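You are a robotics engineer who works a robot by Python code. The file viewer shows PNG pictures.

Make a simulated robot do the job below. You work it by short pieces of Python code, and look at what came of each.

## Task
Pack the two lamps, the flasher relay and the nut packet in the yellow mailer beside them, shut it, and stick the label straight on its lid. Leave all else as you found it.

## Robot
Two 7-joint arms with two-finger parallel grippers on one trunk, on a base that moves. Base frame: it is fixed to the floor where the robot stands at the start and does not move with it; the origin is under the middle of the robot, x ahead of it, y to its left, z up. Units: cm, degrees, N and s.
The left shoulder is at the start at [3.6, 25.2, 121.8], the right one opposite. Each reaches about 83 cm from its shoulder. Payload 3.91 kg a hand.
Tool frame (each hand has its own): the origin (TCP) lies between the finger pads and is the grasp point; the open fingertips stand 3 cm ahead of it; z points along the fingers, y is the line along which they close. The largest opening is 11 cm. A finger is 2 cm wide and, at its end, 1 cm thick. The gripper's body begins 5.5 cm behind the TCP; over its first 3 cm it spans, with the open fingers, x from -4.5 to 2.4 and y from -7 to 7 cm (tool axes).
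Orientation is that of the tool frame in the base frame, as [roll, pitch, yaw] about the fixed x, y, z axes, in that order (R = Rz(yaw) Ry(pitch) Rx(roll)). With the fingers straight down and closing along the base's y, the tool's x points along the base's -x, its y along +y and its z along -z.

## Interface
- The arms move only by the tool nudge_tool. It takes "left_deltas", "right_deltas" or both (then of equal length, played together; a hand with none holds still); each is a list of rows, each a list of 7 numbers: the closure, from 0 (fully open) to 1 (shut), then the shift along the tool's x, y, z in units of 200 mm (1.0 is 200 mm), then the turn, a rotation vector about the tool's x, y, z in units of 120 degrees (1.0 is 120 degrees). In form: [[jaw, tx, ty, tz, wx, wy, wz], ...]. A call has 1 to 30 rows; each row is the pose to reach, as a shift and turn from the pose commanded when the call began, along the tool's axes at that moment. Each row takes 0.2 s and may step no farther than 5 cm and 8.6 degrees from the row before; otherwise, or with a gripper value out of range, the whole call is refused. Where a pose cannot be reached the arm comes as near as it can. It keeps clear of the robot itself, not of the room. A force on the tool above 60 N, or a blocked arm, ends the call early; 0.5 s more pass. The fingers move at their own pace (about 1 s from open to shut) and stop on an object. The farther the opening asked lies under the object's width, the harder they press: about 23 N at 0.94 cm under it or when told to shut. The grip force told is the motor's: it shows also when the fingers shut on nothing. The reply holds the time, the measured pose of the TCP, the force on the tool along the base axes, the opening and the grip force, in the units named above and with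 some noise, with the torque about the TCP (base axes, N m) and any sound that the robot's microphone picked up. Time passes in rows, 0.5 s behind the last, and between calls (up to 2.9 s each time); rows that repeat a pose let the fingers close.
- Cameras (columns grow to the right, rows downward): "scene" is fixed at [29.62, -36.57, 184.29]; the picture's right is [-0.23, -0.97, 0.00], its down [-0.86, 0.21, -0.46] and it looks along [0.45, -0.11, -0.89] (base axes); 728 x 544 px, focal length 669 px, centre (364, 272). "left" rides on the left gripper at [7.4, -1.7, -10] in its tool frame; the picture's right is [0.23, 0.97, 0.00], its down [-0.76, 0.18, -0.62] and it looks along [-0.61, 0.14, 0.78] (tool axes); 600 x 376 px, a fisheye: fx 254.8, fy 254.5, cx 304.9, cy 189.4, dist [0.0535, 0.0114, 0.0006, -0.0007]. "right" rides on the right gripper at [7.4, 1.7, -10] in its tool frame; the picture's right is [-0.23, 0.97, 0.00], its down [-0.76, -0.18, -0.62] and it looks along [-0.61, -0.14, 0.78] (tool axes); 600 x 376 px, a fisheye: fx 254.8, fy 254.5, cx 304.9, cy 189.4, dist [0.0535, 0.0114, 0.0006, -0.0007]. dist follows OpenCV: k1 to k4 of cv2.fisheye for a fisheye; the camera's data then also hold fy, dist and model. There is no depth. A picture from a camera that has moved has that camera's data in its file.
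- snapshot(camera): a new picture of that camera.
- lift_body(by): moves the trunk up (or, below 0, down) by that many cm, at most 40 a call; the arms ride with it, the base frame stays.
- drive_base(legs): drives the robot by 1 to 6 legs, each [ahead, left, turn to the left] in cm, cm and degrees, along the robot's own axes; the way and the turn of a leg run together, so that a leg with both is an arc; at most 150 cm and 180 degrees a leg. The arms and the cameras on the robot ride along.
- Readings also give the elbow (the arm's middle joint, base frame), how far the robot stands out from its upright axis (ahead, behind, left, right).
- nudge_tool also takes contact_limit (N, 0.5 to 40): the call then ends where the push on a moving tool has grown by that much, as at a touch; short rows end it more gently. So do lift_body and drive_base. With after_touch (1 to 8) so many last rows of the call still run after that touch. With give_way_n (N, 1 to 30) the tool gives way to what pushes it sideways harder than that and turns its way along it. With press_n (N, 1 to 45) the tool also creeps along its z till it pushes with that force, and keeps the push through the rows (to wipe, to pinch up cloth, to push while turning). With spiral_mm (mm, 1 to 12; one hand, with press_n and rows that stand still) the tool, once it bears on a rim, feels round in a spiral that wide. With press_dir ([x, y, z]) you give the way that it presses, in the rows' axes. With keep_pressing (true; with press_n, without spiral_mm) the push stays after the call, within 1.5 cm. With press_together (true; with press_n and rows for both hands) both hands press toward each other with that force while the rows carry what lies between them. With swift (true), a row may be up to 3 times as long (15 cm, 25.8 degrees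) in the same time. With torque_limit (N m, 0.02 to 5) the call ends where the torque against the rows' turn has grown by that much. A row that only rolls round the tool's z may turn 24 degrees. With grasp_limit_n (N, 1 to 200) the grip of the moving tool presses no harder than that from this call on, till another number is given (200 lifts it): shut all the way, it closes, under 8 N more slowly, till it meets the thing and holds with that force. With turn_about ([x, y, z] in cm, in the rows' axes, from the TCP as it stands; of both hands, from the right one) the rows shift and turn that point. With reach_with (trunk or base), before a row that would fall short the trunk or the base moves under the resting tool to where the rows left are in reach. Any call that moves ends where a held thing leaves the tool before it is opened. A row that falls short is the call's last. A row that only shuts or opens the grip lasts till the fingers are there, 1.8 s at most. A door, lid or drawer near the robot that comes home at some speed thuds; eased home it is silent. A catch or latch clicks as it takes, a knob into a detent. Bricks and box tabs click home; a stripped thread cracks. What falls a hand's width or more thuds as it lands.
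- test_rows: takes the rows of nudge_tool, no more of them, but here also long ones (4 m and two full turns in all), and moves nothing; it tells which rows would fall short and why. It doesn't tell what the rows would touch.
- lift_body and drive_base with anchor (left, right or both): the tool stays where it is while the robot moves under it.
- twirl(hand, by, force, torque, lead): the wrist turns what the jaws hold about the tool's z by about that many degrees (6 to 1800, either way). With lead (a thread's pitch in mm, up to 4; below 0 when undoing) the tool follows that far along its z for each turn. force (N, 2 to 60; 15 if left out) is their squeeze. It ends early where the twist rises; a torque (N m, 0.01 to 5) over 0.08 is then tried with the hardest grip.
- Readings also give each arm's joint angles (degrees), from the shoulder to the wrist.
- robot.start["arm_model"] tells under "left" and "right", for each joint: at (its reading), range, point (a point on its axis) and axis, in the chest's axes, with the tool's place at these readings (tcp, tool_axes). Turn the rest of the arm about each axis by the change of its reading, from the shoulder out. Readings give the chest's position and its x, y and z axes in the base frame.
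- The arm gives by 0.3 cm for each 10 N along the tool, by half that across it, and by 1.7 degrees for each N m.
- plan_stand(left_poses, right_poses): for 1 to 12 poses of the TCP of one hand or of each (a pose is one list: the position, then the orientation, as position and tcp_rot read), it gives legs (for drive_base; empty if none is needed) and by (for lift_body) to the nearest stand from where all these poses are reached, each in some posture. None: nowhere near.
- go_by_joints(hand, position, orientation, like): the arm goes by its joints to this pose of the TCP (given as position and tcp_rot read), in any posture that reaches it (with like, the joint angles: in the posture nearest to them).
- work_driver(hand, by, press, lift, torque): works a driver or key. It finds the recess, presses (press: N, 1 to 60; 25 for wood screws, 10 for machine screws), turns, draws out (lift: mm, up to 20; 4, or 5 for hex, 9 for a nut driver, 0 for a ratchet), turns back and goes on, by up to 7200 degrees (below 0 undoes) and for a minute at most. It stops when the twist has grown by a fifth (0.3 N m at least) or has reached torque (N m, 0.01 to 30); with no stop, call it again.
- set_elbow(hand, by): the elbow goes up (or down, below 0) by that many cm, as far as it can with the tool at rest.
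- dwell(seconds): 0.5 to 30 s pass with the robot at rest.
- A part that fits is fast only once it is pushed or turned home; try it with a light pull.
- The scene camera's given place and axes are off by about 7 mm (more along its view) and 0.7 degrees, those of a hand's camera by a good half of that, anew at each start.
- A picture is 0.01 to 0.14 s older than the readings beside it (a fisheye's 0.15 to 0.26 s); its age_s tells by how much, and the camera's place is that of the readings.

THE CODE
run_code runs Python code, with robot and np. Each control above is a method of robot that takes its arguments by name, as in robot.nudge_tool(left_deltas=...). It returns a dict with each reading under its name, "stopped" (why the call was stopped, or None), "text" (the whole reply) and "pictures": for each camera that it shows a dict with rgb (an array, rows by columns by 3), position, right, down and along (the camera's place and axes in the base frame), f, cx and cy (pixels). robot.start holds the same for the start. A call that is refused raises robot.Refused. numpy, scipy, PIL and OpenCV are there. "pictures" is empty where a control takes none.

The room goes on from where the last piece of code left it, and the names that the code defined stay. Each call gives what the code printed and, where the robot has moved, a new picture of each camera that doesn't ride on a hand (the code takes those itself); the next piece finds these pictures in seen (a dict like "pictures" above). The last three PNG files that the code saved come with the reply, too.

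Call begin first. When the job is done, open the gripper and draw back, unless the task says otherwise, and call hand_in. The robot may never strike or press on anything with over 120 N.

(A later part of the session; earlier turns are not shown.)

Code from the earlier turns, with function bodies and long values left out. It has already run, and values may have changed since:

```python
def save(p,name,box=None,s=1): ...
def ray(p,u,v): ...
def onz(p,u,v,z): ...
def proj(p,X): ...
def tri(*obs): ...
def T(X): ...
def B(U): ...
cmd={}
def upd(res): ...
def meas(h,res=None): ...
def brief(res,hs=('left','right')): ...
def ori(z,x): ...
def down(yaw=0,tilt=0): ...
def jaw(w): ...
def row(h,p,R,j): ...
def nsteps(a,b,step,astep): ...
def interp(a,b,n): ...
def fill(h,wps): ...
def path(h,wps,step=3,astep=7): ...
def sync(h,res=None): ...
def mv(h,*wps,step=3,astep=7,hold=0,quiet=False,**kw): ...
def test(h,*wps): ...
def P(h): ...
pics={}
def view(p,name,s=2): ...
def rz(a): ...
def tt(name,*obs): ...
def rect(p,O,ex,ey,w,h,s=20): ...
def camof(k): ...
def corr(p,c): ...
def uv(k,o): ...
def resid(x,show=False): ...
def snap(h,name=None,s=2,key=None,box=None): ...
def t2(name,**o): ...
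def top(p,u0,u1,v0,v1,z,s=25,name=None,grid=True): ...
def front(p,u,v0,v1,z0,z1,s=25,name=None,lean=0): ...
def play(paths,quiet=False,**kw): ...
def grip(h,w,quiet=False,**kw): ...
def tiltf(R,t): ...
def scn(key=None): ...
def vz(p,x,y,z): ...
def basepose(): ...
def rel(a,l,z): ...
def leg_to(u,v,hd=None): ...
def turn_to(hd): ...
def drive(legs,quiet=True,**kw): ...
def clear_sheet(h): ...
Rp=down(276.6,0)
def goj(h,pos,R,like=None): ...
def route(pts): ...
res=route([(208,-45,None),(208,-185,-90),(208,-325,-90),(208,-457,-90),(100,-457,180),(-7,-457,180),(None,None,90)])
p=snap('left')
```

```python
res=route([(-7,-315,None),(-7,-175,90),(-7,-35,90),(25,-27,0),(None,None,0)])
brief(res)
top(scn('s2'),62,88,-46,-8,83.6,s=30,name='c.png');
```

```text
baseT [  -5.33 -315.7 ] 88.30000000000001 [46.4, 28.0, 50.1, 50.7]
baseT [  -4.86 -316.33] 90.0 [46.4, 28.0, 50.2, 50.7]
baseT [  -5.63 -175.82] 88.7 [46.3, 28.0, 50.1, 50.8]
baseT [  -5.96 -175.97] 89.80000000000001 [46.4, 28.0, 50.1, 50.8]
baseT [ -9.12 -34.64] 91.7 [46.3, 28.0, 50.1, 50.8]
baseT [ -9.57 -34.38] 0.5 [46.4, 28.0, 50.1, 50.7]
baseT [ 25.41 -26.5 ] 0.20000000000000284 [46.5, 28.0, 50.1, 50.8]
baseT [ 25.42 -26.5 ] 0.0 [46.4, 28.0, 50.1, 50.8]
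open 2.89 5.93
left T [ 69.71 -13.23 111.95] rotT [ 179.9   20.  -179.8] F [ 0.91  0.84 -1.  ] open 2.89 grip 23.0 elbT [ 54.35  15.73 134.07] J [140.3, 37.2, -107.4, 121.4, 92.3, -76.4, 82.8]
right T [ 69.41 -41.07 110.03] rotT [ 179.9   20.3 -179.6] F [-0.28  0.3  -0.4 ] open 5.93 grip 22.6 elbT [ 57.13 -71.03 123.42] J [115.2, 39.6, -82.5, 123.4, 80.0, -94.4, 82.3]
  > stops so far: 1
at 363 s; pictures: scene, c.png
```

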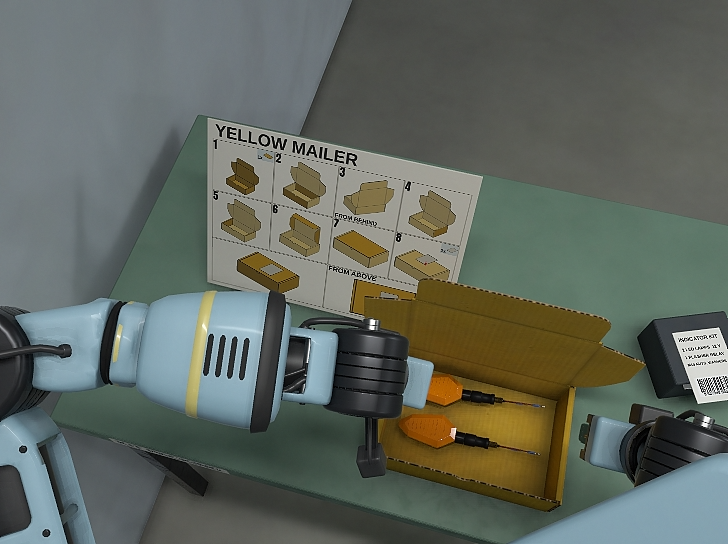

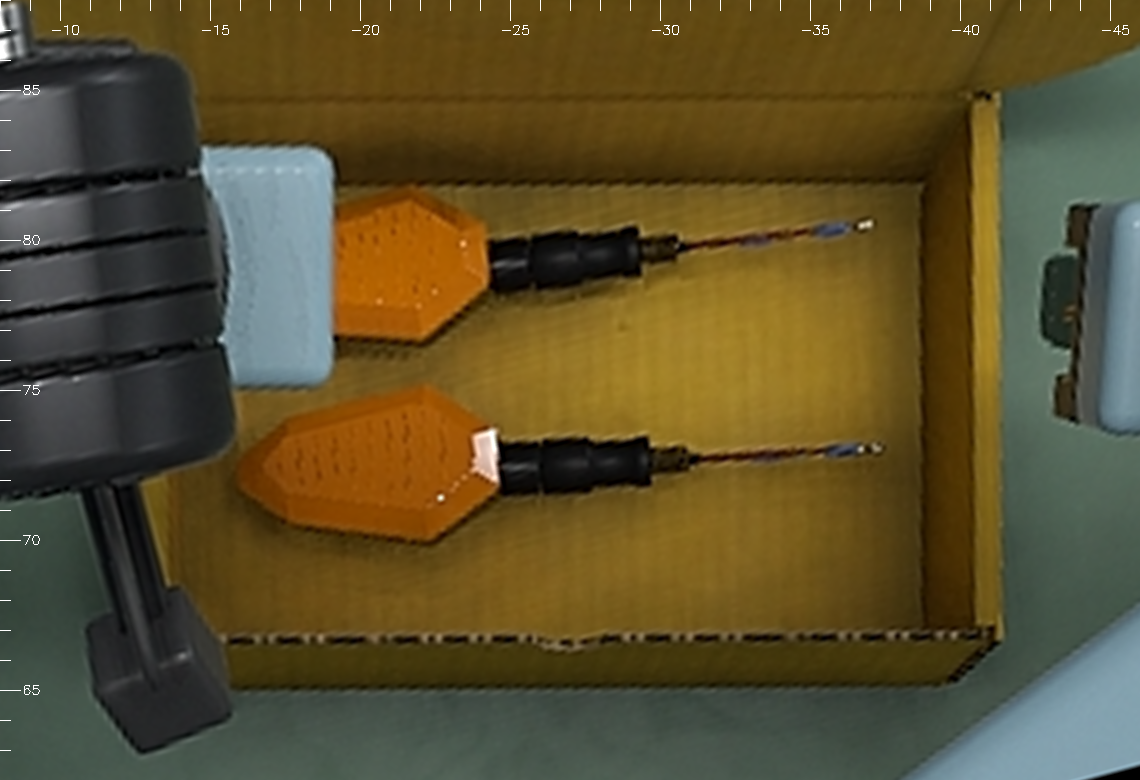

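```python
res=mv('right',([66,-56,108],down(0,15)),quiet=True)
Rr=down(0,6)
res=mv('left',([72,-24,100],Rr),([76.4,-26.8,92],Rr),step=2,hold=2)
p=snap('left','a.png',key='l25')
top(p,66,86,-40,-14,82.9,s=35,name='b.png');
```

```text
left T [ 76.39 -26.88  91.87] rotT [-179.8    6.3 -180. ] F [-0.44  1.01 -0.3 ] open 2.89 grip 22.5 elbT [ 63.21  -0.09 121.38] J [113.6, 7.6, -112.4, 82.9, 91.0, -67.0, 75.5]
  > left joints allow a turn about the tool's z of: [240.0, -100.0]
  > stops so far: 1
at 368 s; pictures: scene, a.png, b.png
```

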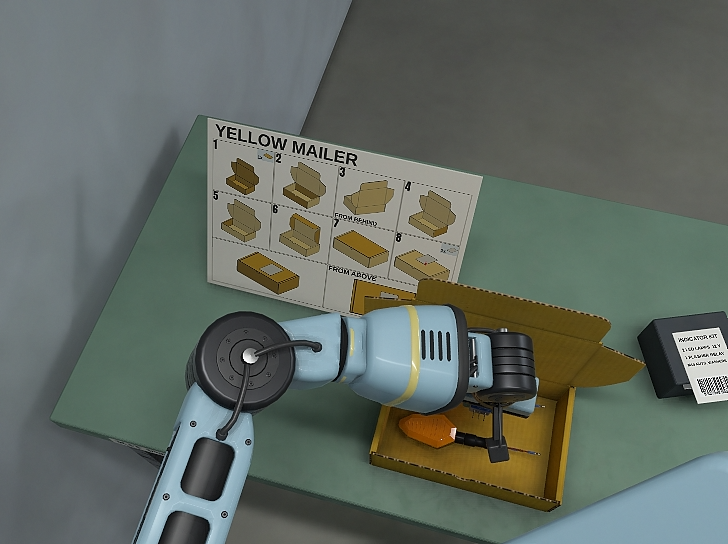

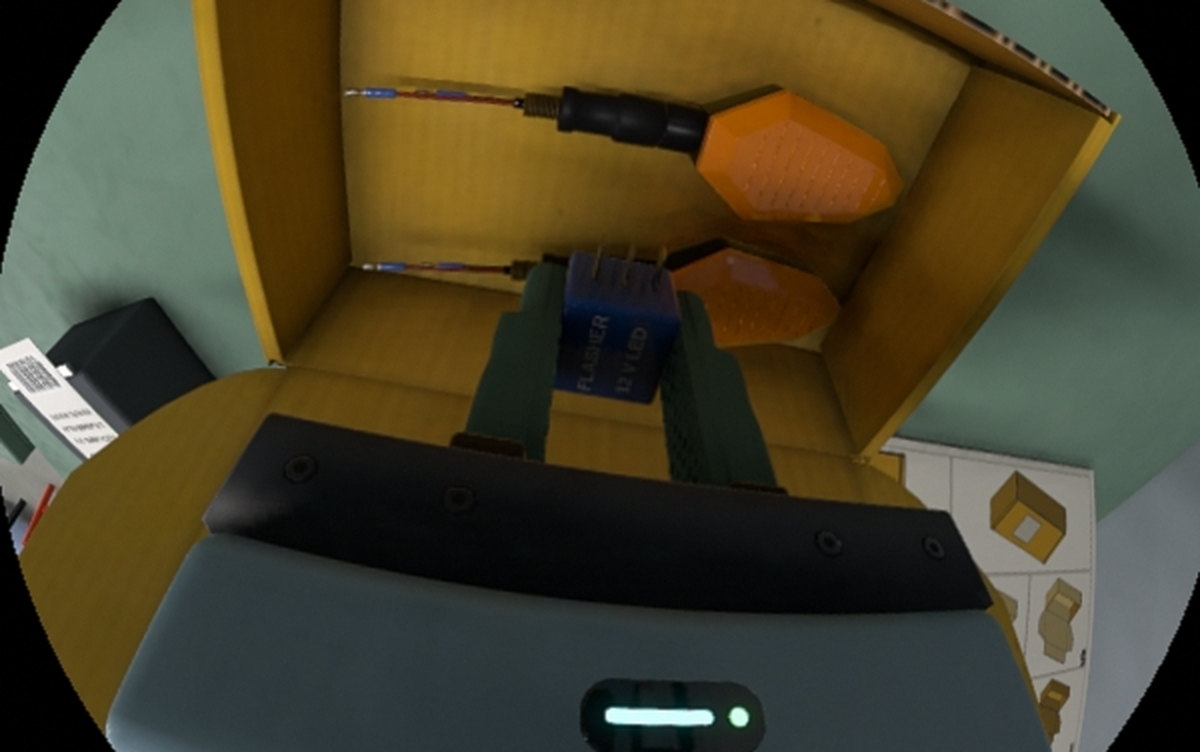

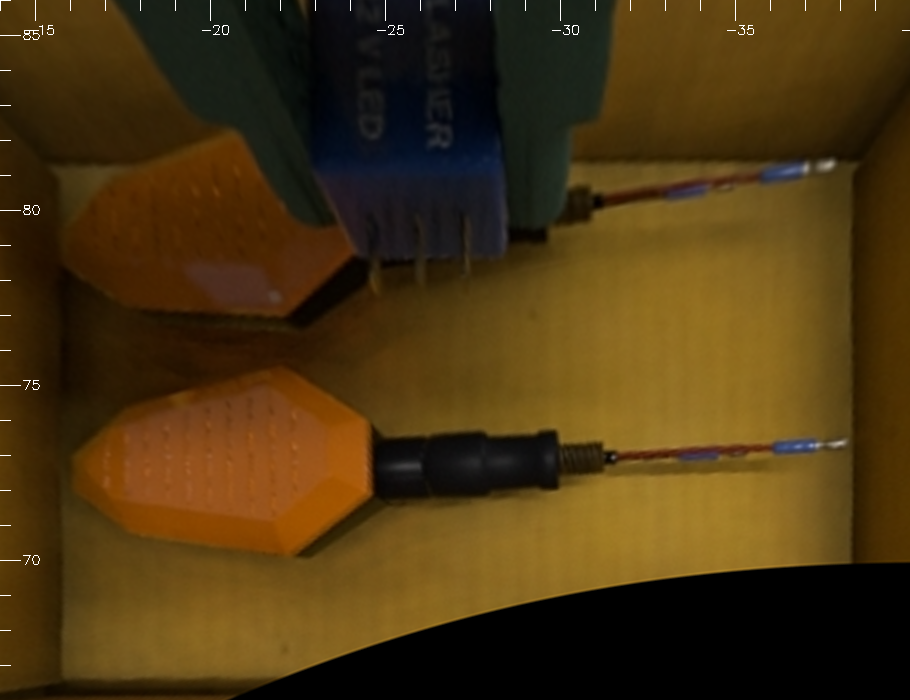

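```python
res=mv('left',([76.3,-27.0,87.5],Rr),step=1.2,contact_limit=4,quiet=True)
if not res['bad']: res=mv('left',([76.3,-27.0,84.1],Rr),step=0.5,contact_limit=2.5)
snap('left','a.png')
if P('left')[2]<84.6:
    grip('left',3.7,quiet=True)
    res=mv('left',([75.8,-27.0,89],Rr),step=1,quiet=True)
    res=mv('left',([73,-25,98],Rr),hold=2,quiet=True)
    snap('left','b.png',key='l26')
    res=mv('left',([64,-2,108],down(0,15)),hold=1)
    top(scn(),62,88,-46,-8,83.3,s=30,name='c.png')
```

```text
left T [ 76.34 -27.01  84.16] rotT [179.9   5.7 179.9] F [0.43 0.46 0.1 ] open 2.89 grip 23.0 elbT [ 62.99  -1.92 116.79] J [105.4, 4.4, -117.0, 75.8, 87.1, -61.1, 74.4]
  > left joints allow a turn about the tool's z of: [240.0, -100.0]
  > stops so far: 1
left T [ 63.91  -2.15 107.8 ] rotT [-179.8   15.2  179.8] F [0.04 0.14 0.8 ] open 3.68 grip 0.1 elbT [ 46.15  25.86 129.43] J [143.0, 60.5, -114.7, 135.7, 90.2, -77.5, 73.0]
  > left joints allow a turn about the tool's z of: [240.0, -100.0]
  > stops so far: 1
at 378 s; pictures: scene, a.png, b.png, c.png
```

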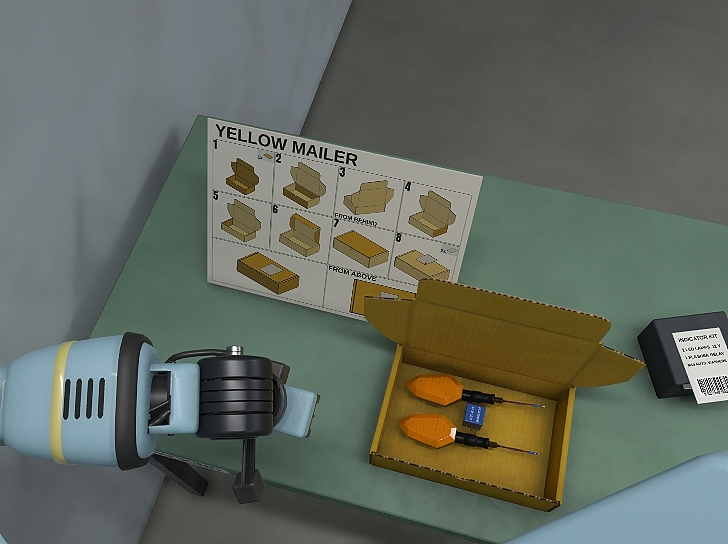

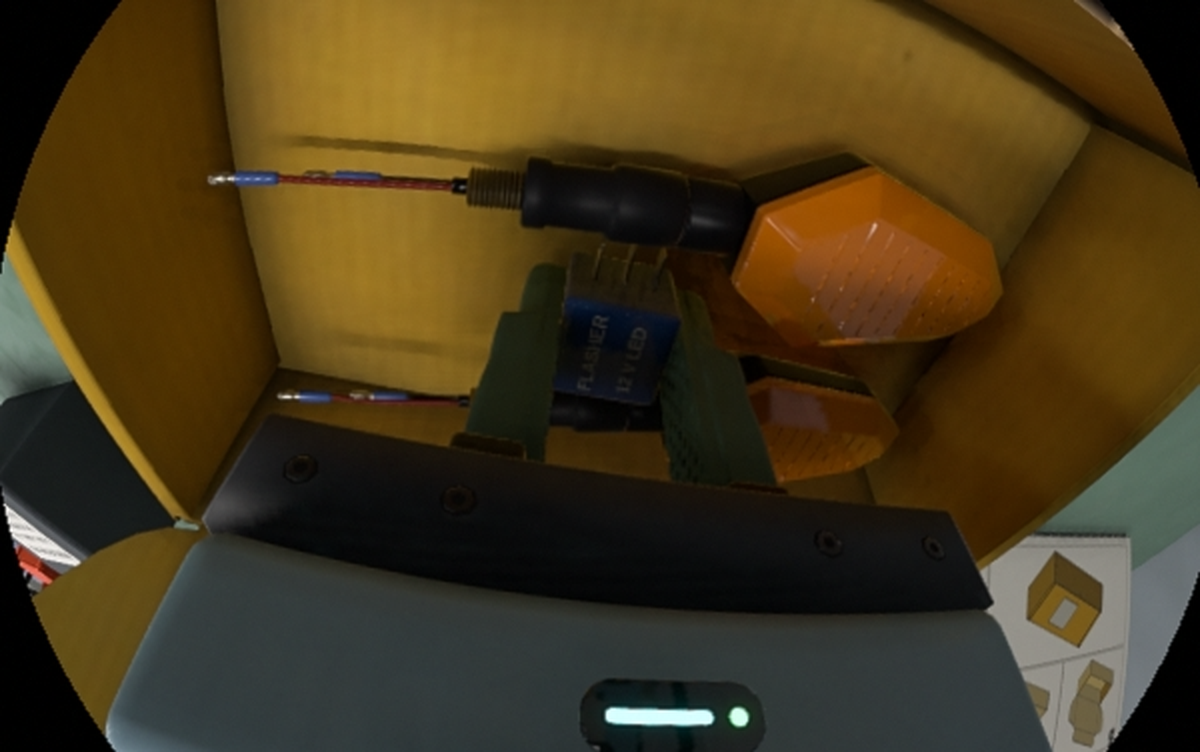

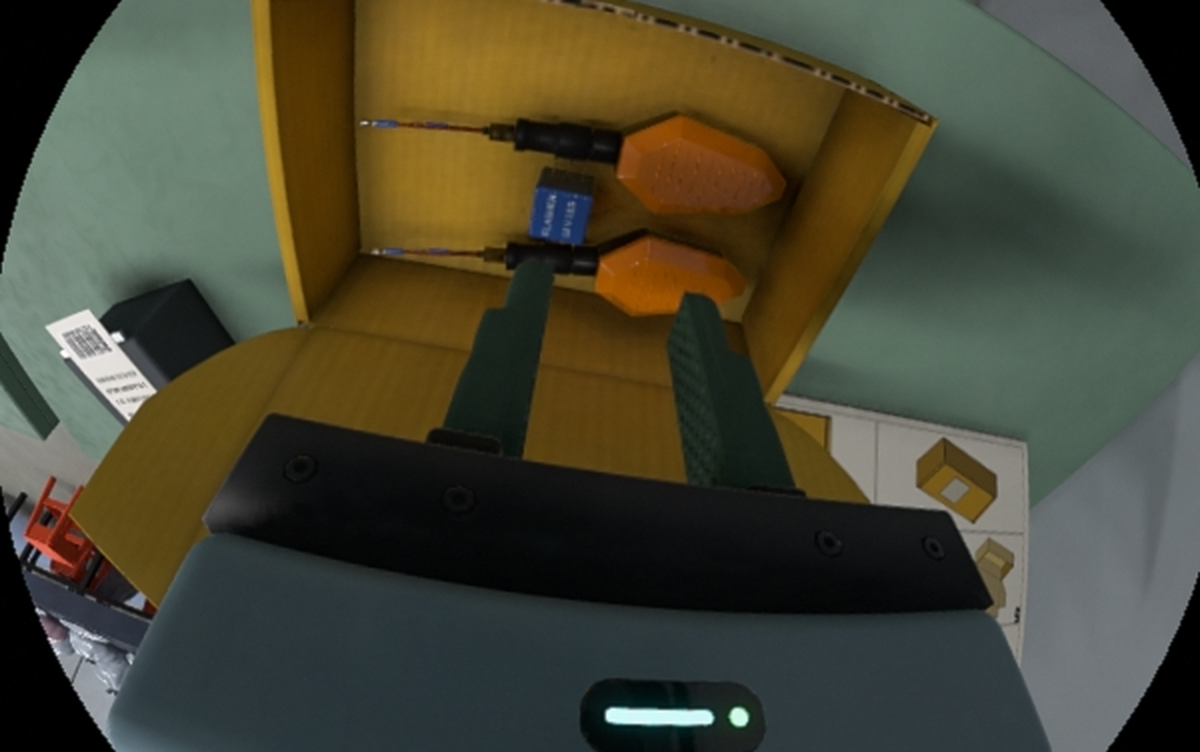

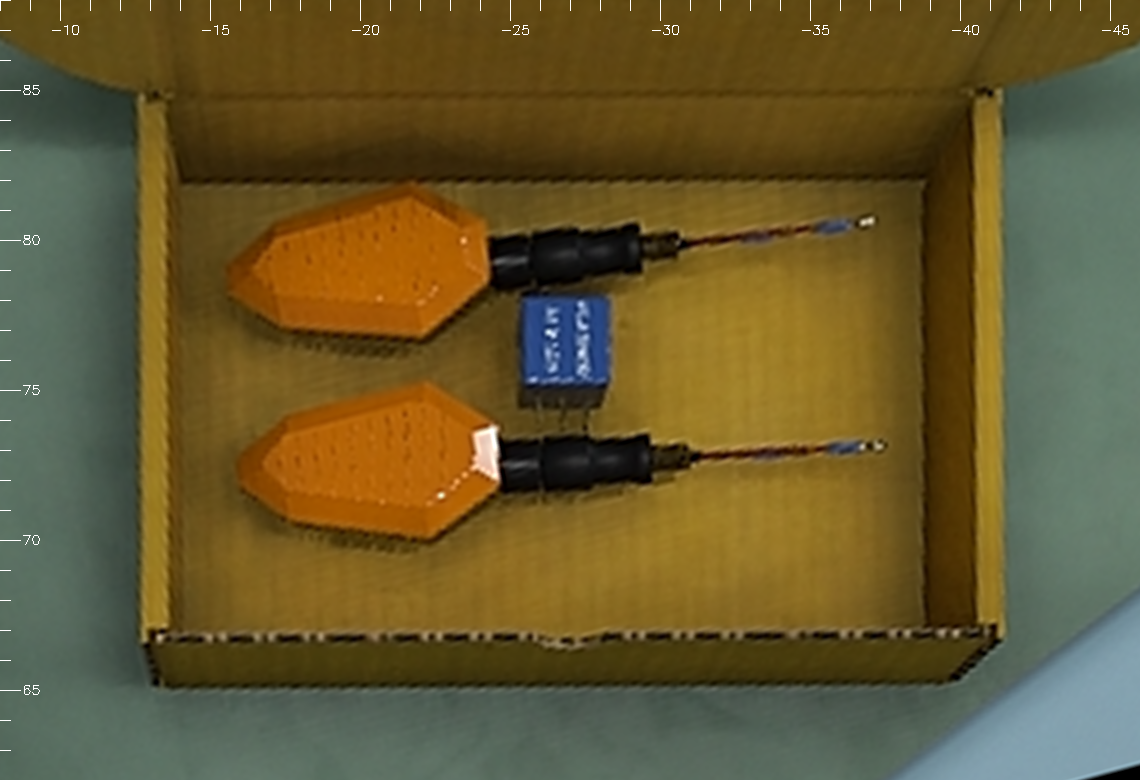

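```python
res=mv('right',([72,-38,100],Rr),([76.2,-33.6,92],Rr),step=2,hold=2,quiet=True)
res=mv('right',([76.2,-33.65,87.5],Rr),step=1.2,contact_limit=4,quiet=True)
if not res['bad']: res=mv('right',([76.2,-33.65,84.1],Rr),step=0.5,contact_limit=2.5)
snap('right','a.png')
if P('right')[2]<84.6:
    grip('right',6.7,quiet=True)
    res=mv('right',([75.7,-33.65,89],Rr),step=1,quiet=True)
    res=mv('right',([73,-33,98],Rr),hold=2,quiet=True)
    snap('right','b.png',key='r12')
    res=mv('right',([64,-52,108],down(0,15)),hold=1)
    top(scn(),62,88,-46,-8,83.3,s=30,name='c.png')
```

```text
right T [ 76.36 -33.6   84.11] rotT [-179.9    5.7 -180. ] F [ 0.36 -0.03  0.3 ] open 5.93 grip 22.7 elbT [ 60.34 -60.06 109.98] J [91.3, 18.7, -95.1, 84.0, 68.7, -75.8, 69.1]
  > right joints allow a turn about the tool's z of: [150.0, -240.0]
  > stops so far: 1
right T [ 64.19 -52.04 107.99] rotT [-180.    14.9 -179.8] F [-0.14  0.04  0.1 ] open 6.71 grip 0.1 elbT [ 47.74 -80.15 122.02] J [111.9, 62.3, -80.4, 134.8, 85.3, -93.1, 71.8]
  > right joints allow a turn about the tool's z of: [100.0, -240.0]
  > stops so far: 1
at 392 s; pictures: scene, a.png, b.png, c.png
```

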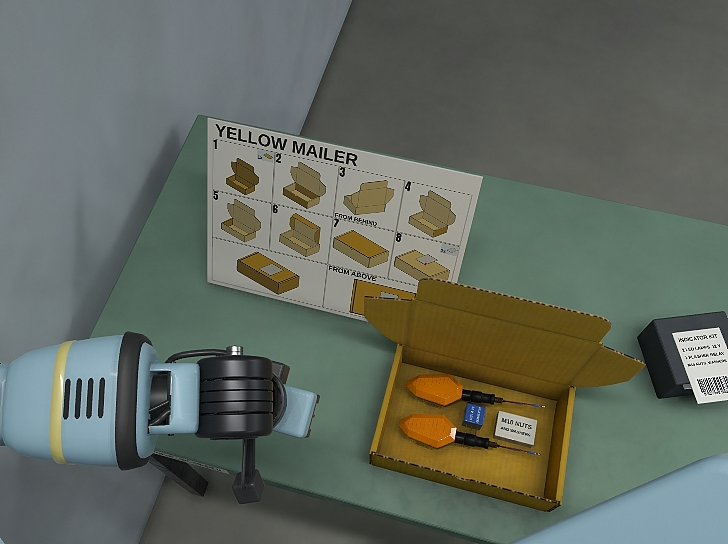

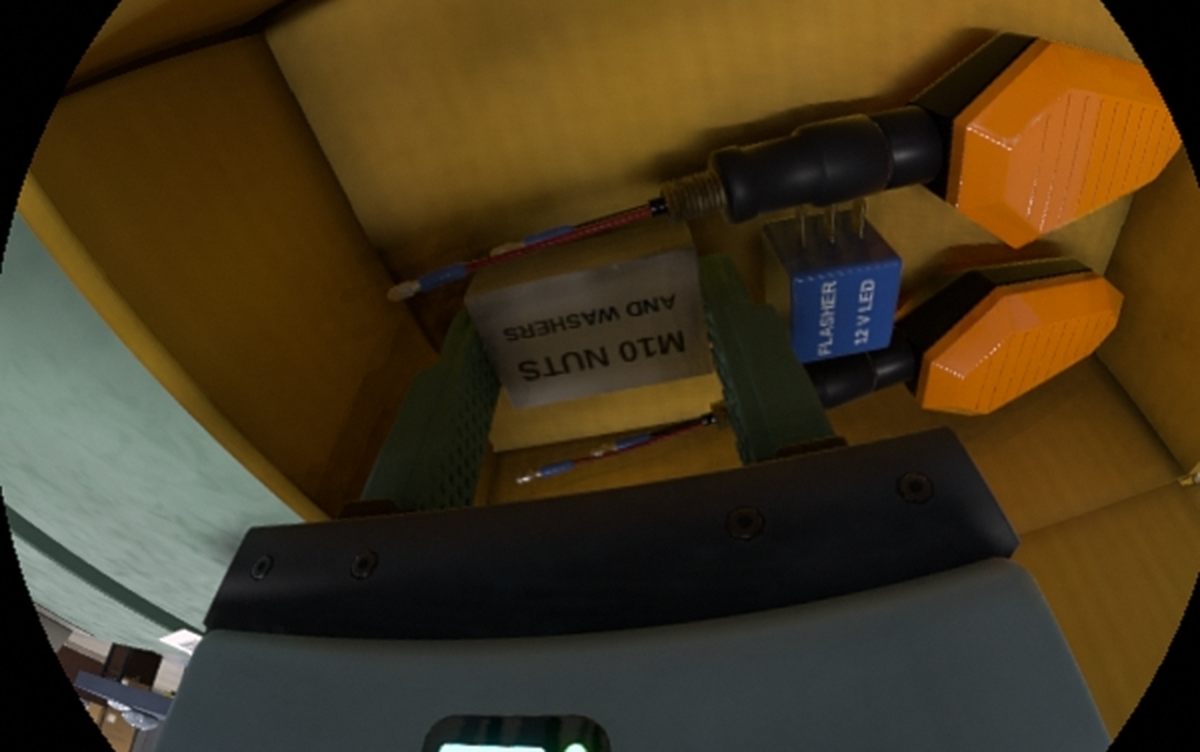

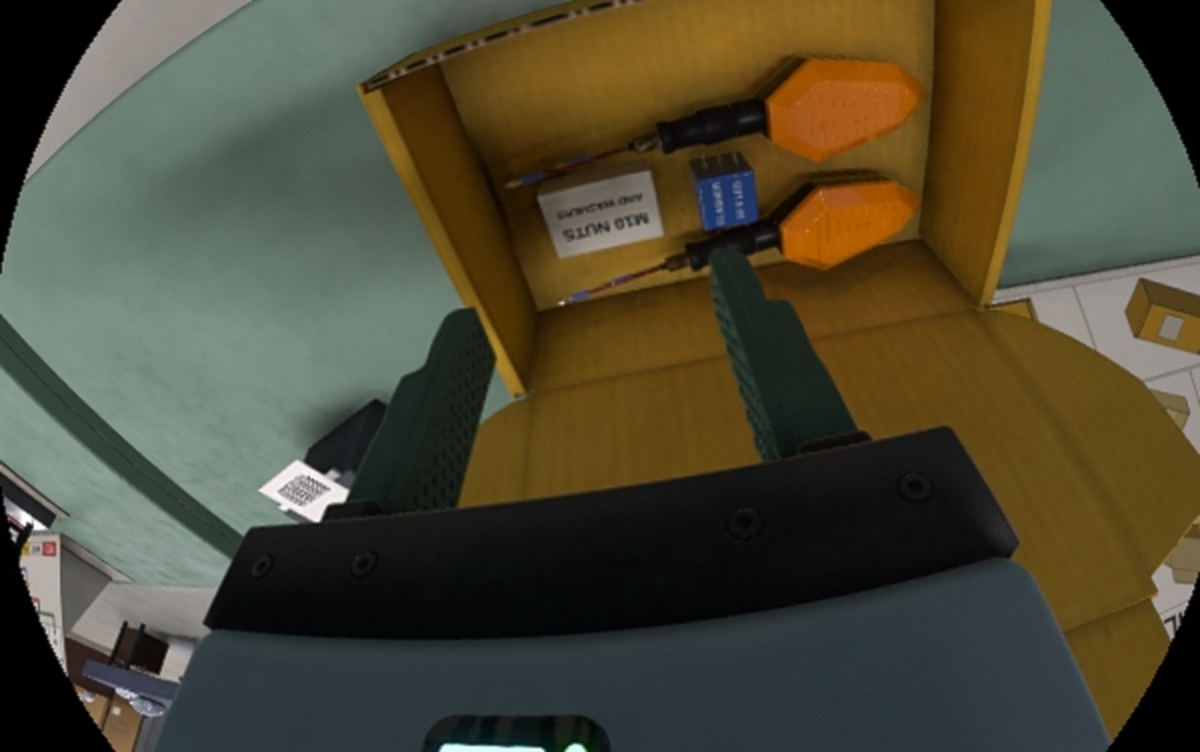

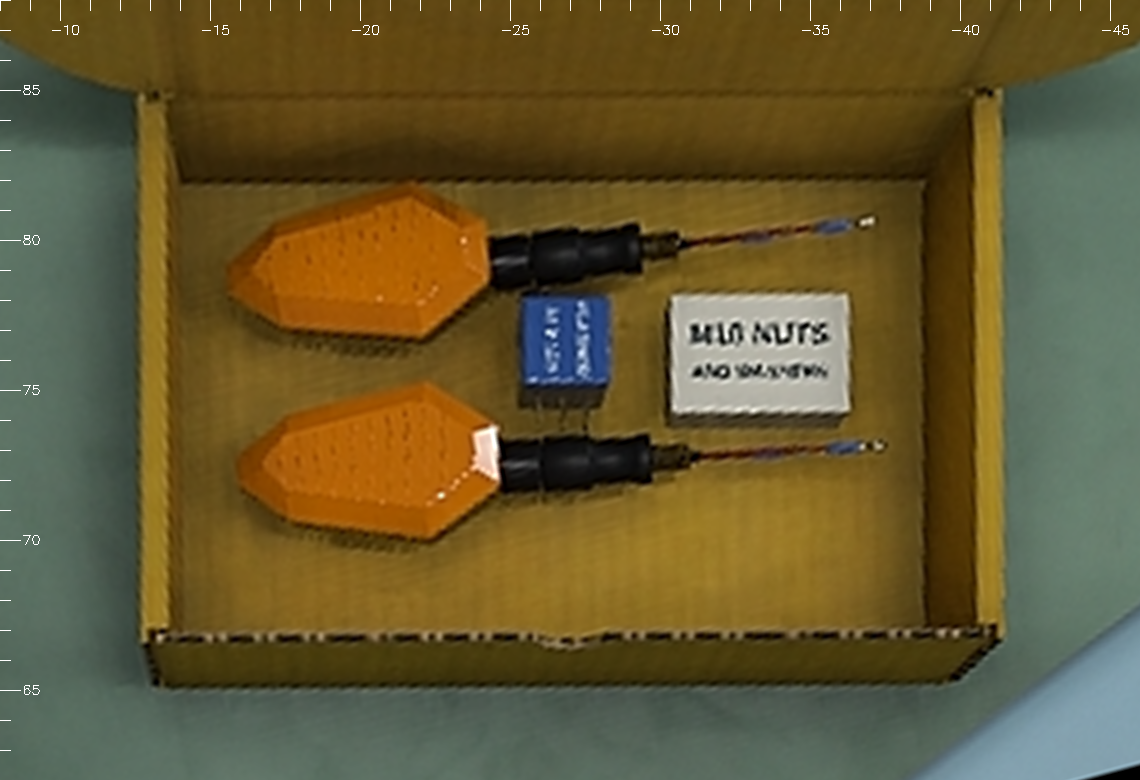

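```python
def wingR(side,phi,beta):
    s=1 if side=='left' else -1; f=np.radians(phi); b=np.radians(beta)
    er=np.array([-np.sin(f),s*np.cos(f),0]); ez=np.array([0,0,1.])
    return ori(-np.cos(b)*ez-np.sin(b)*er, np.cos(b)*er-np.sin(b)*ez),er
res=play({'left':path('left',[([70,-10,104],down(-25,25),11)]),'right':path('right',[([70,-44,104],down(25,25),11)])},quiet=True)
robot.dwell(seconds=0.5)
pl=snap('left',key='l27');pr=snap('right',key='r13')
front(pl,82.9,-30,-2,84,114,s=30,name='a.png'); front(pr,82.9,-52,-24,84,114,s=30,name='b.png')
front(pics['r12'],82.9,-48,-4,84,114,s=25,name='c.png')
```

```text
at 394 s; pictures: scene, a.png, b.png, c.png
```

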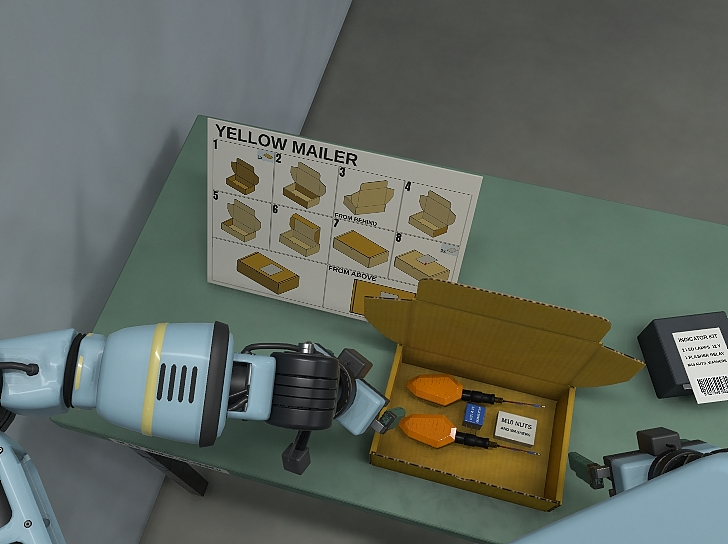

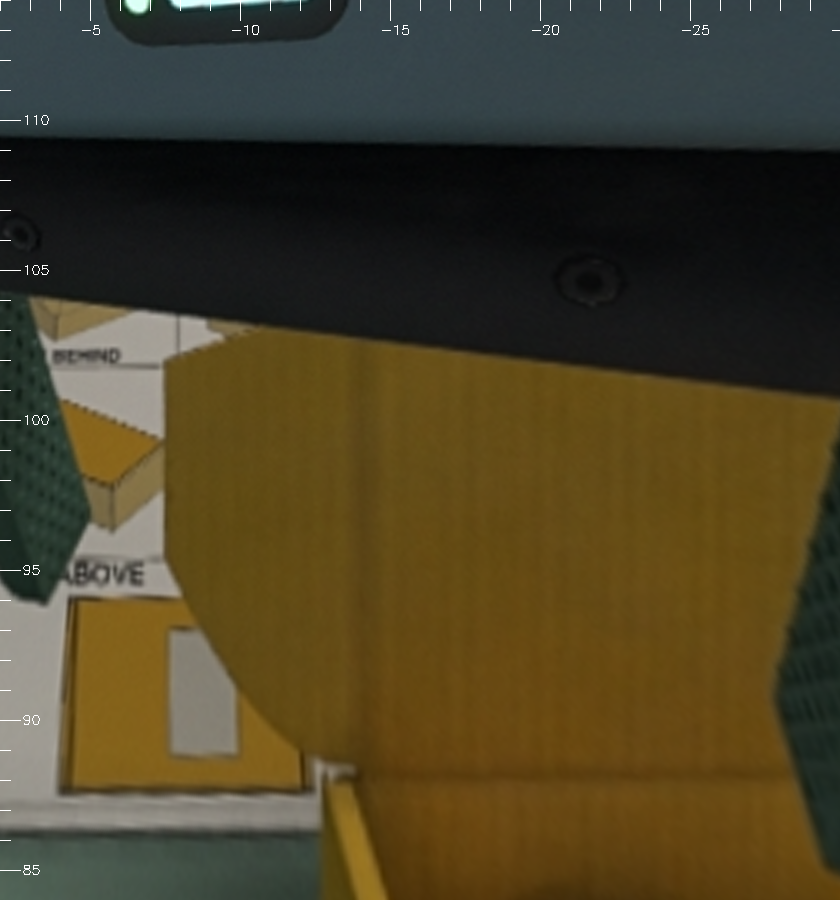

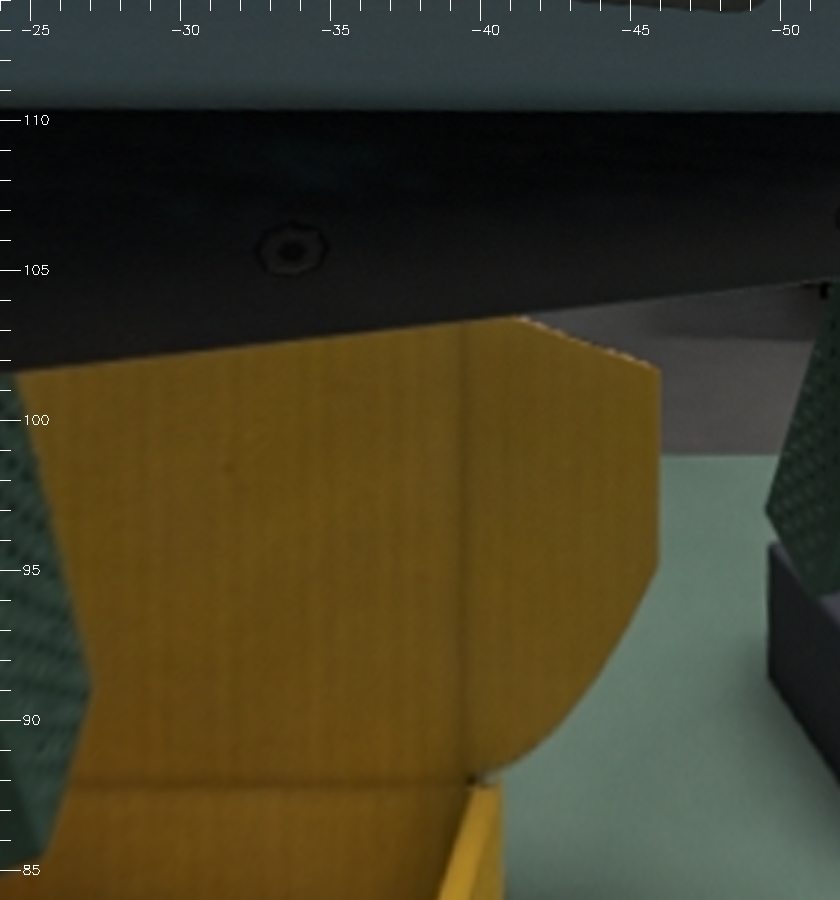

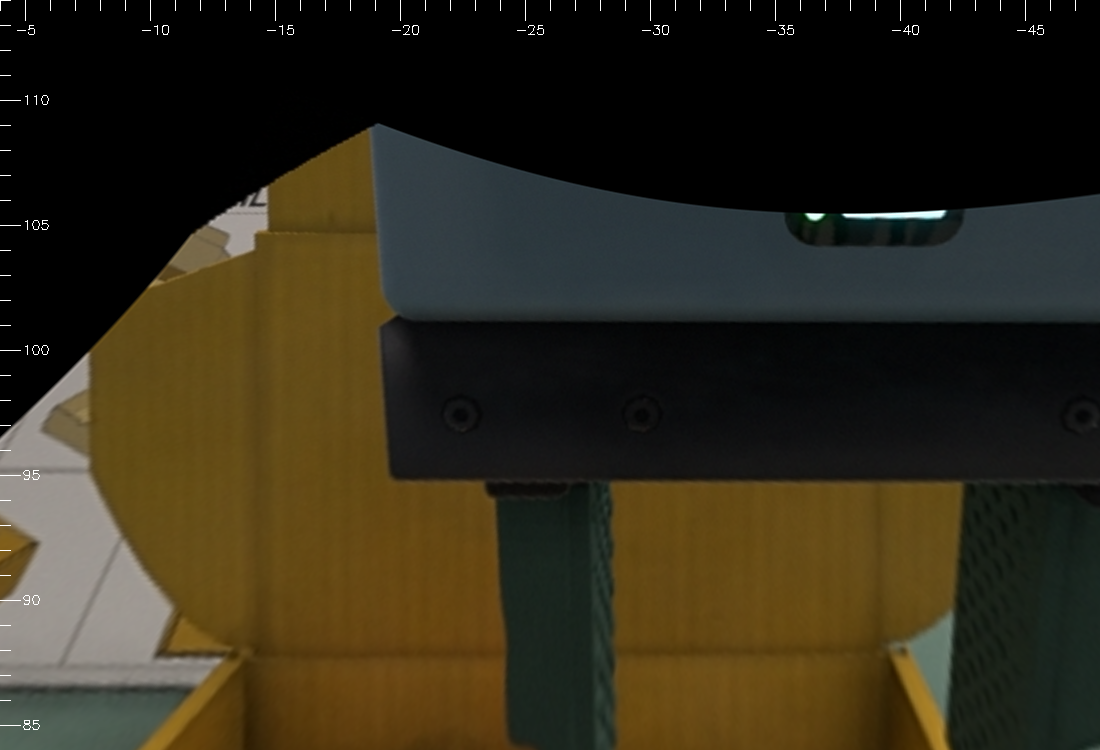

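```python
CL=np.array([83.05,-14.05,0]); CR=np.array([83.05,-39.4,0])
def wingpose(side,phi,beta=48,r=5.6,z=100.2,back=0):
    R,er=wingR(side,phi,beta); C=CL if side=='left' else CR
    return C+er*r+[0,0,z]-back*T(R[:,2]),R
test('left',([72,-2,108],down(-70,35)),wingpose('left',0,back=7),wingpose('left',0),*[wingpose('left',a) for a in (30,60,90,120,135)])
res=mv('left',([72,-2,108],down(-70,35),3.0),wingpose('left',0,back=7),hold=2)
p=snap('left','a.png',key='l28')
top(p,76,90,-22,-2,101.7,s=40,name='b.png');
```

```text
every row is in reach
left T [ 83.24  -2.98 104.95] rotT [179.9  48.   89.7] F [ 0.1 -0.4  0.4] open 2.99 grip 0.1 elbT [ 54.1   21.22 120.36] J [110.8, 48.1, -97.1, 72.6, 139.5, -68.5, -77.5]
  > left joints allow a turn about the tool's z of: [100.0, -260.0]
  > stops so far: 1
at 397 s; pictures: scene, a.png, b.png
```

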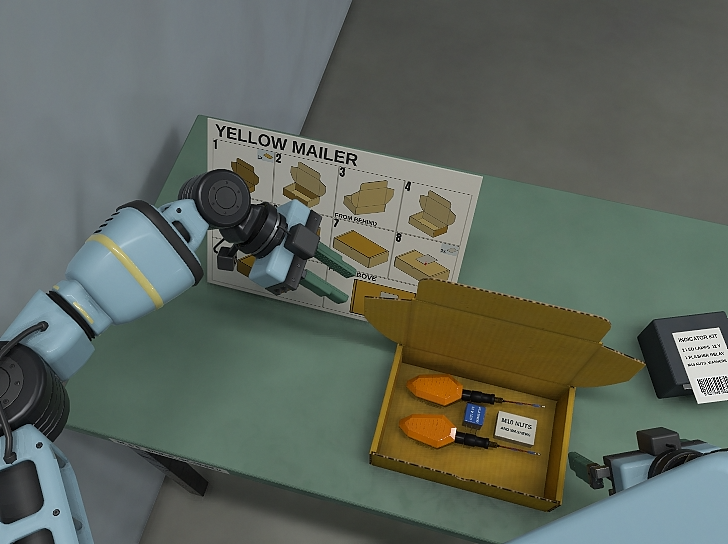

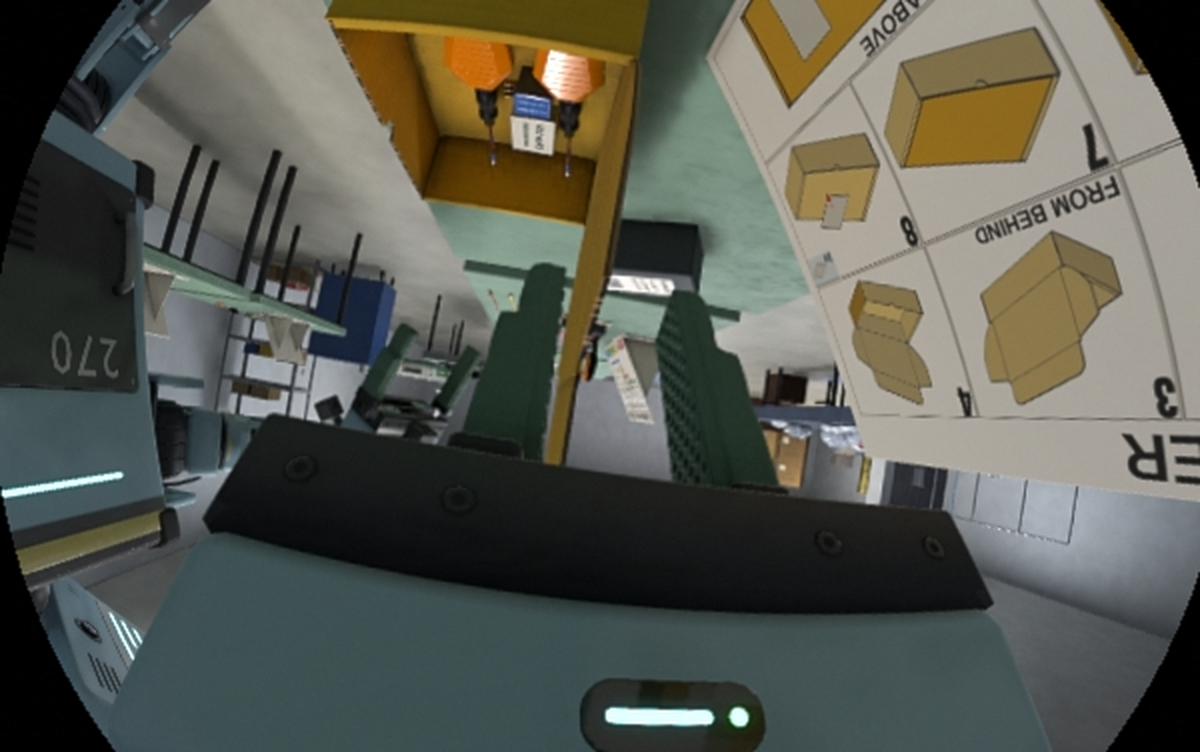

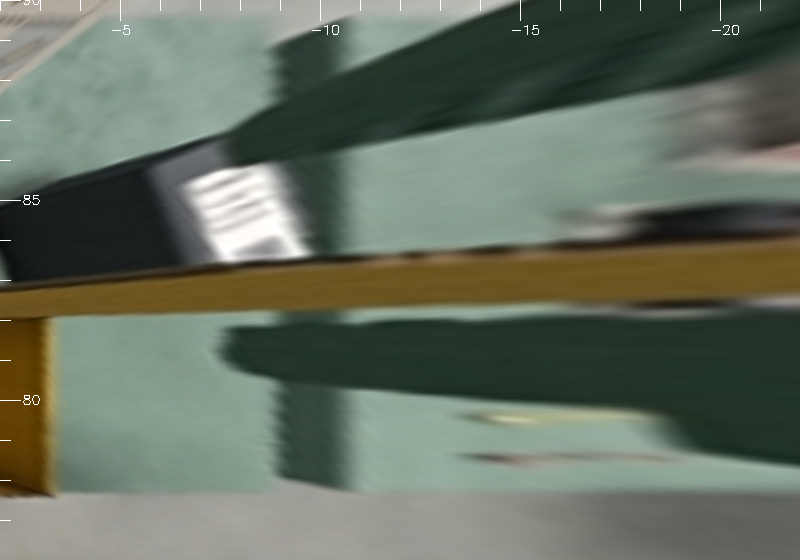

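```python
def onplane(p,x,y,ax,val):
    o,d=ray(p,x,y);o=T(o);d=T(d);return o+d*(val-o[ax])/d[ax]
for q in [(632,100),(618,215),(608,275)]: print(onplane(pics['l28'],q[0]/2,q[1]/2,1,-7.5))
CL[0]=83.15; CR[0]=83.15
res=mv('left',wingpose('left',0),step=1,hold=2,contact_limit=4)
res=grip('left',0)
snap('left','a.png')
def fold(side,a0,a1,**kw):
    n=int(np.ceil(abs(a1-a0)/5))
    res=mv(side,*[wingpose(side,a,**kw) for a in np.linspace(a0,a1,n+1)[1:]],hold=3,quiet=True,step=3,astep=8)
    print(side,a1,'F',T(res[side+'_contact_force']),'M',T(res[side+'_wrist_torque']),'open',res[side+'_opening'],res[side+'_joint angles'],[l for l in res['text'].split('\n') if 'sound' in l or 'heard' in l])
    return res
for a in (0,20):
    res=fold('left',a,a+20)
```

```text
[83.13 -7.5  94.46]
[83.36 -7.5  99.45]
[ 83.37  -7.5  101.75]
left T [ 83.22  -8.49 100.22] rotT [180.   48.   90.2] F [-0.27  0.08  0.4 ] open 2.99 grip 0.0 elbT [ 55.76  18.93 118.52] J [106.3, 43.7, -98.2, 75.4, 137.5, -59.2, -75.5]
  > left joints allow a turn about the tool's z of: [100.0, -260.0]
  > stops so far: 1
left T [ 83.22  -8.49 100.22] rotT [-180.    48.    90.4] F [ 0.12  0.41 -0.3 ] open 0.19 grip 22.9 elbT [ 55.76  18.93 118.52] J [106.3, 43.7, -98.2, 75.5, 137.5, -59.2, -75.4]
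  > left joints allow a turn about the tool's z of: [100.0, -260.0]
  > stops so far: 1
left 20 F [ 0.82 -0.46  0.5 ] M [-0.04  0.01 -0.08] open 0.19 [113.6, 51.7, -108.9, 95.4, 127.5, -35.2, -49.9] []
left 40 F [-0.77  2.88  4.1 ] M [-0.02 -0.03 -0.09] open 0.19 [127.7, 48.9, -129.4, 109.4, 79.6, -15.4, 17.9] []
at 404 s; pictures: scene, a.png
```

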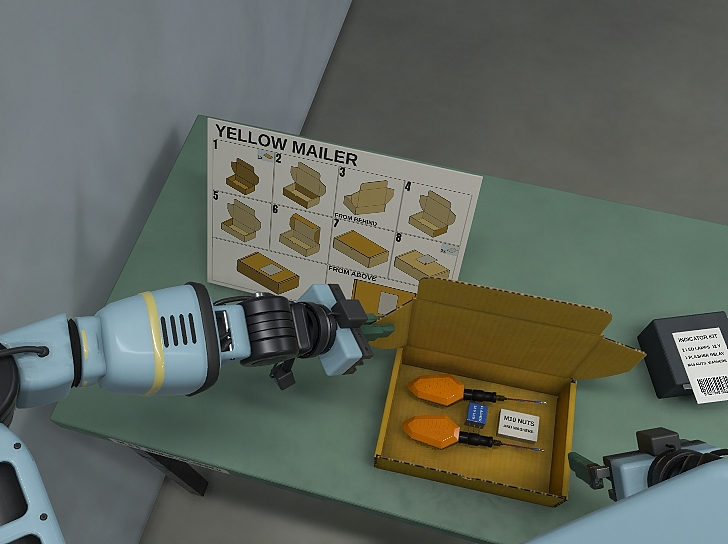

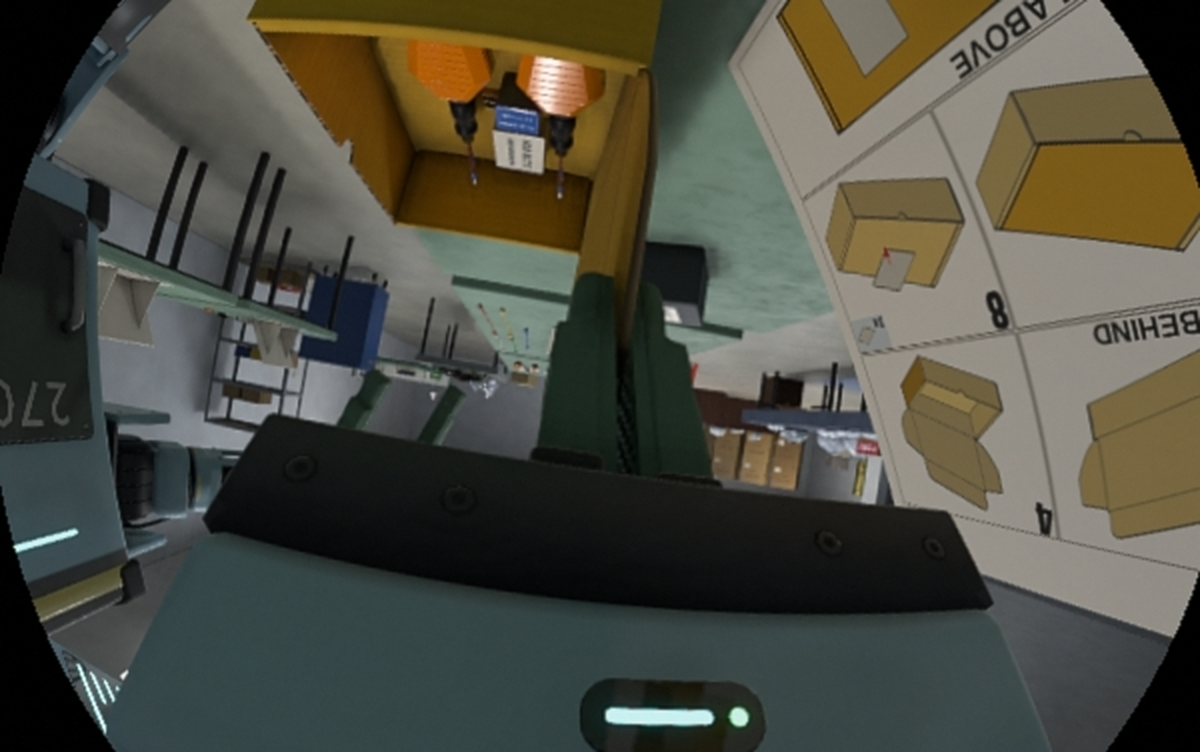

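```python
top(scn('s3'),60,90,-48,-6,87.9,s=28,name='a.png');
```

```text
at 404 s; pictures: a.png
```

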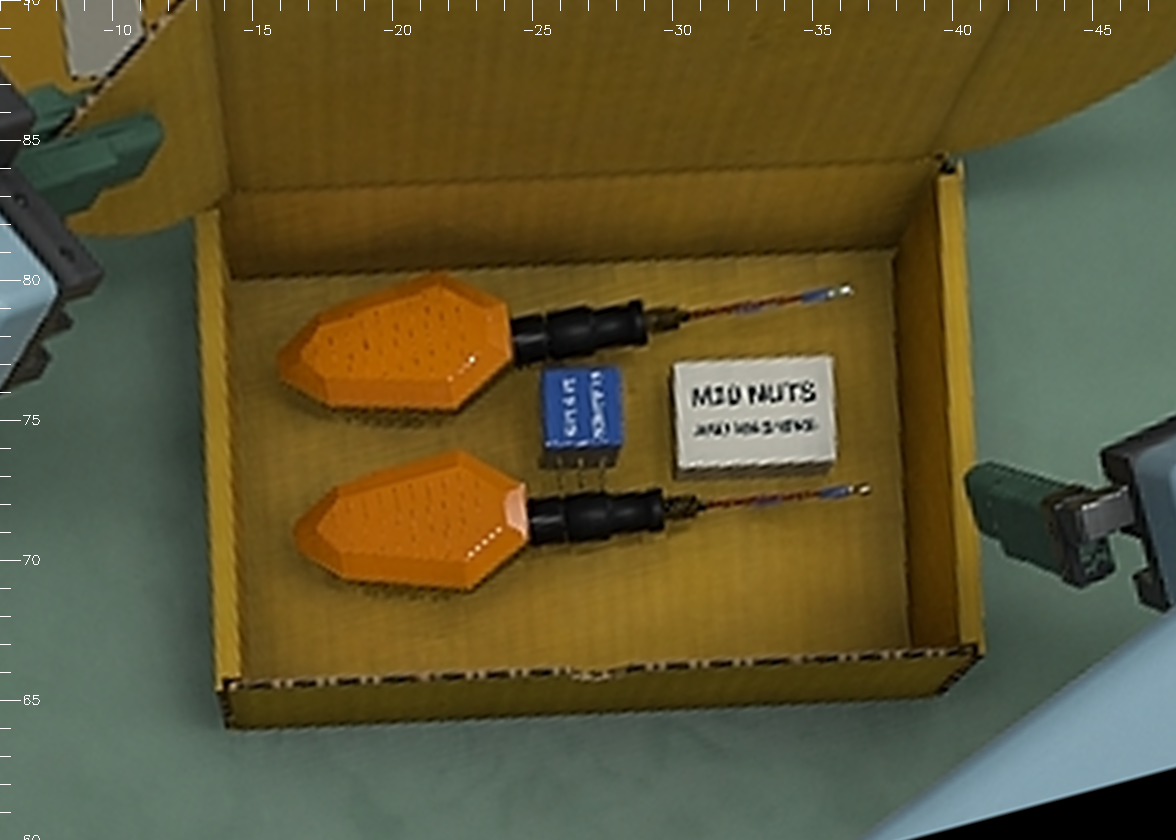

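```python
def press(h,n,dirT=(0,0,-1),keep=True,rows=3):
    p,R,j=cmd[h]; d=R.T@B(dirT)
    res=upd(robot.nudge_tool(**{h+'_deltas':[[j,0,0,0,0,0,0]]*rows},press_n=n,press_dir=[float(x) for x in d],keep_pressing=keep))
    sync(h); brief(res,[h]); return res
Rh=down(0,30)
res=mv('right',([68.5,-40.5,96],Rh,0),([68.5,-40.5,92],),step=2,hold=1,quiet=True)
res=mv('right',([68.5,-40.5,90.3],),step=0.4,contact_limit=2.5)
res=press('right',7)
for a in (40,60,80):
    res=fold('left',a,a+20); print('   right F',T(res['right_contact_force']))
    if res['bad'] or np.linalg.norm(res['left_contact_force'])>15: break
snap('left','a.png')
```

```text
right OFF by 0.61 0.0
right T [ 68.5  -40.61  90.9 ] rotT [179.7  29.8 179.9] F [ 0.23 -0.22  0.  ] open 0.0 grip 16.1 elbT [ 55.72 -71.05 111.33] J [89.6, 39.5, -95.3, 126.5, 37.7, -84.7, 91.4]
STOPPED: stopped in row 4 (right hand): the force on the tool changed by as much as was asked; the commanded pose now lies on the row's line, as far along as the tool got
  > right joints allow a turn about the tool's z of: [160.0, -300.0]
  > stops so far: 1
  > stopped in row 4 (right hand): the force on the tool changed by as much as was asked; the commanded pose now lies on the row's line, as far along as the tool got
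right T [ 68.49 -40.6   90.88] rotT [179.5  30.1 179.9] F [-1.54  0.53  9.  ] open 0.0 grip 16.4 elbT [ 55.56 -71.2  111.04] J [89.4, 39.5, -95.4, 126.5, 37.3, -84.5, 91.4]
  > right joints allow a turn about the tool's z of: [160.0, -300.0]
  > stops so far: 1
left 60 F [-1.01  1.84  0.3 ] M [ 0.    0.12 -0.1 ] open 0.19 [113.8, 50.7, -110.4, 119.5, 40.7, -42.4, 64.1] []
   right F [-0.42 -0.91  6.2 ]
left 80 F [1.33 0.27 4.8 ] M [-0.13 -0.29 -0.14] open 0.19 [109.9, 42.3, -105.9, 123.0, 31.7, -67.4, 87.8] []
   right F [ 0.46 -0.43  7.  ]
left 100 F [ 0.15 -0.49  5.6 ] M [-0.12 -0.18 -0.13] open 0.19 [107.0, 30.5, -102.6, 118.0, 34.3, -88.5, 103.7] []
   right F [0.3 0.5 6.6]
at 413 s; pictures: scene, a.png
```

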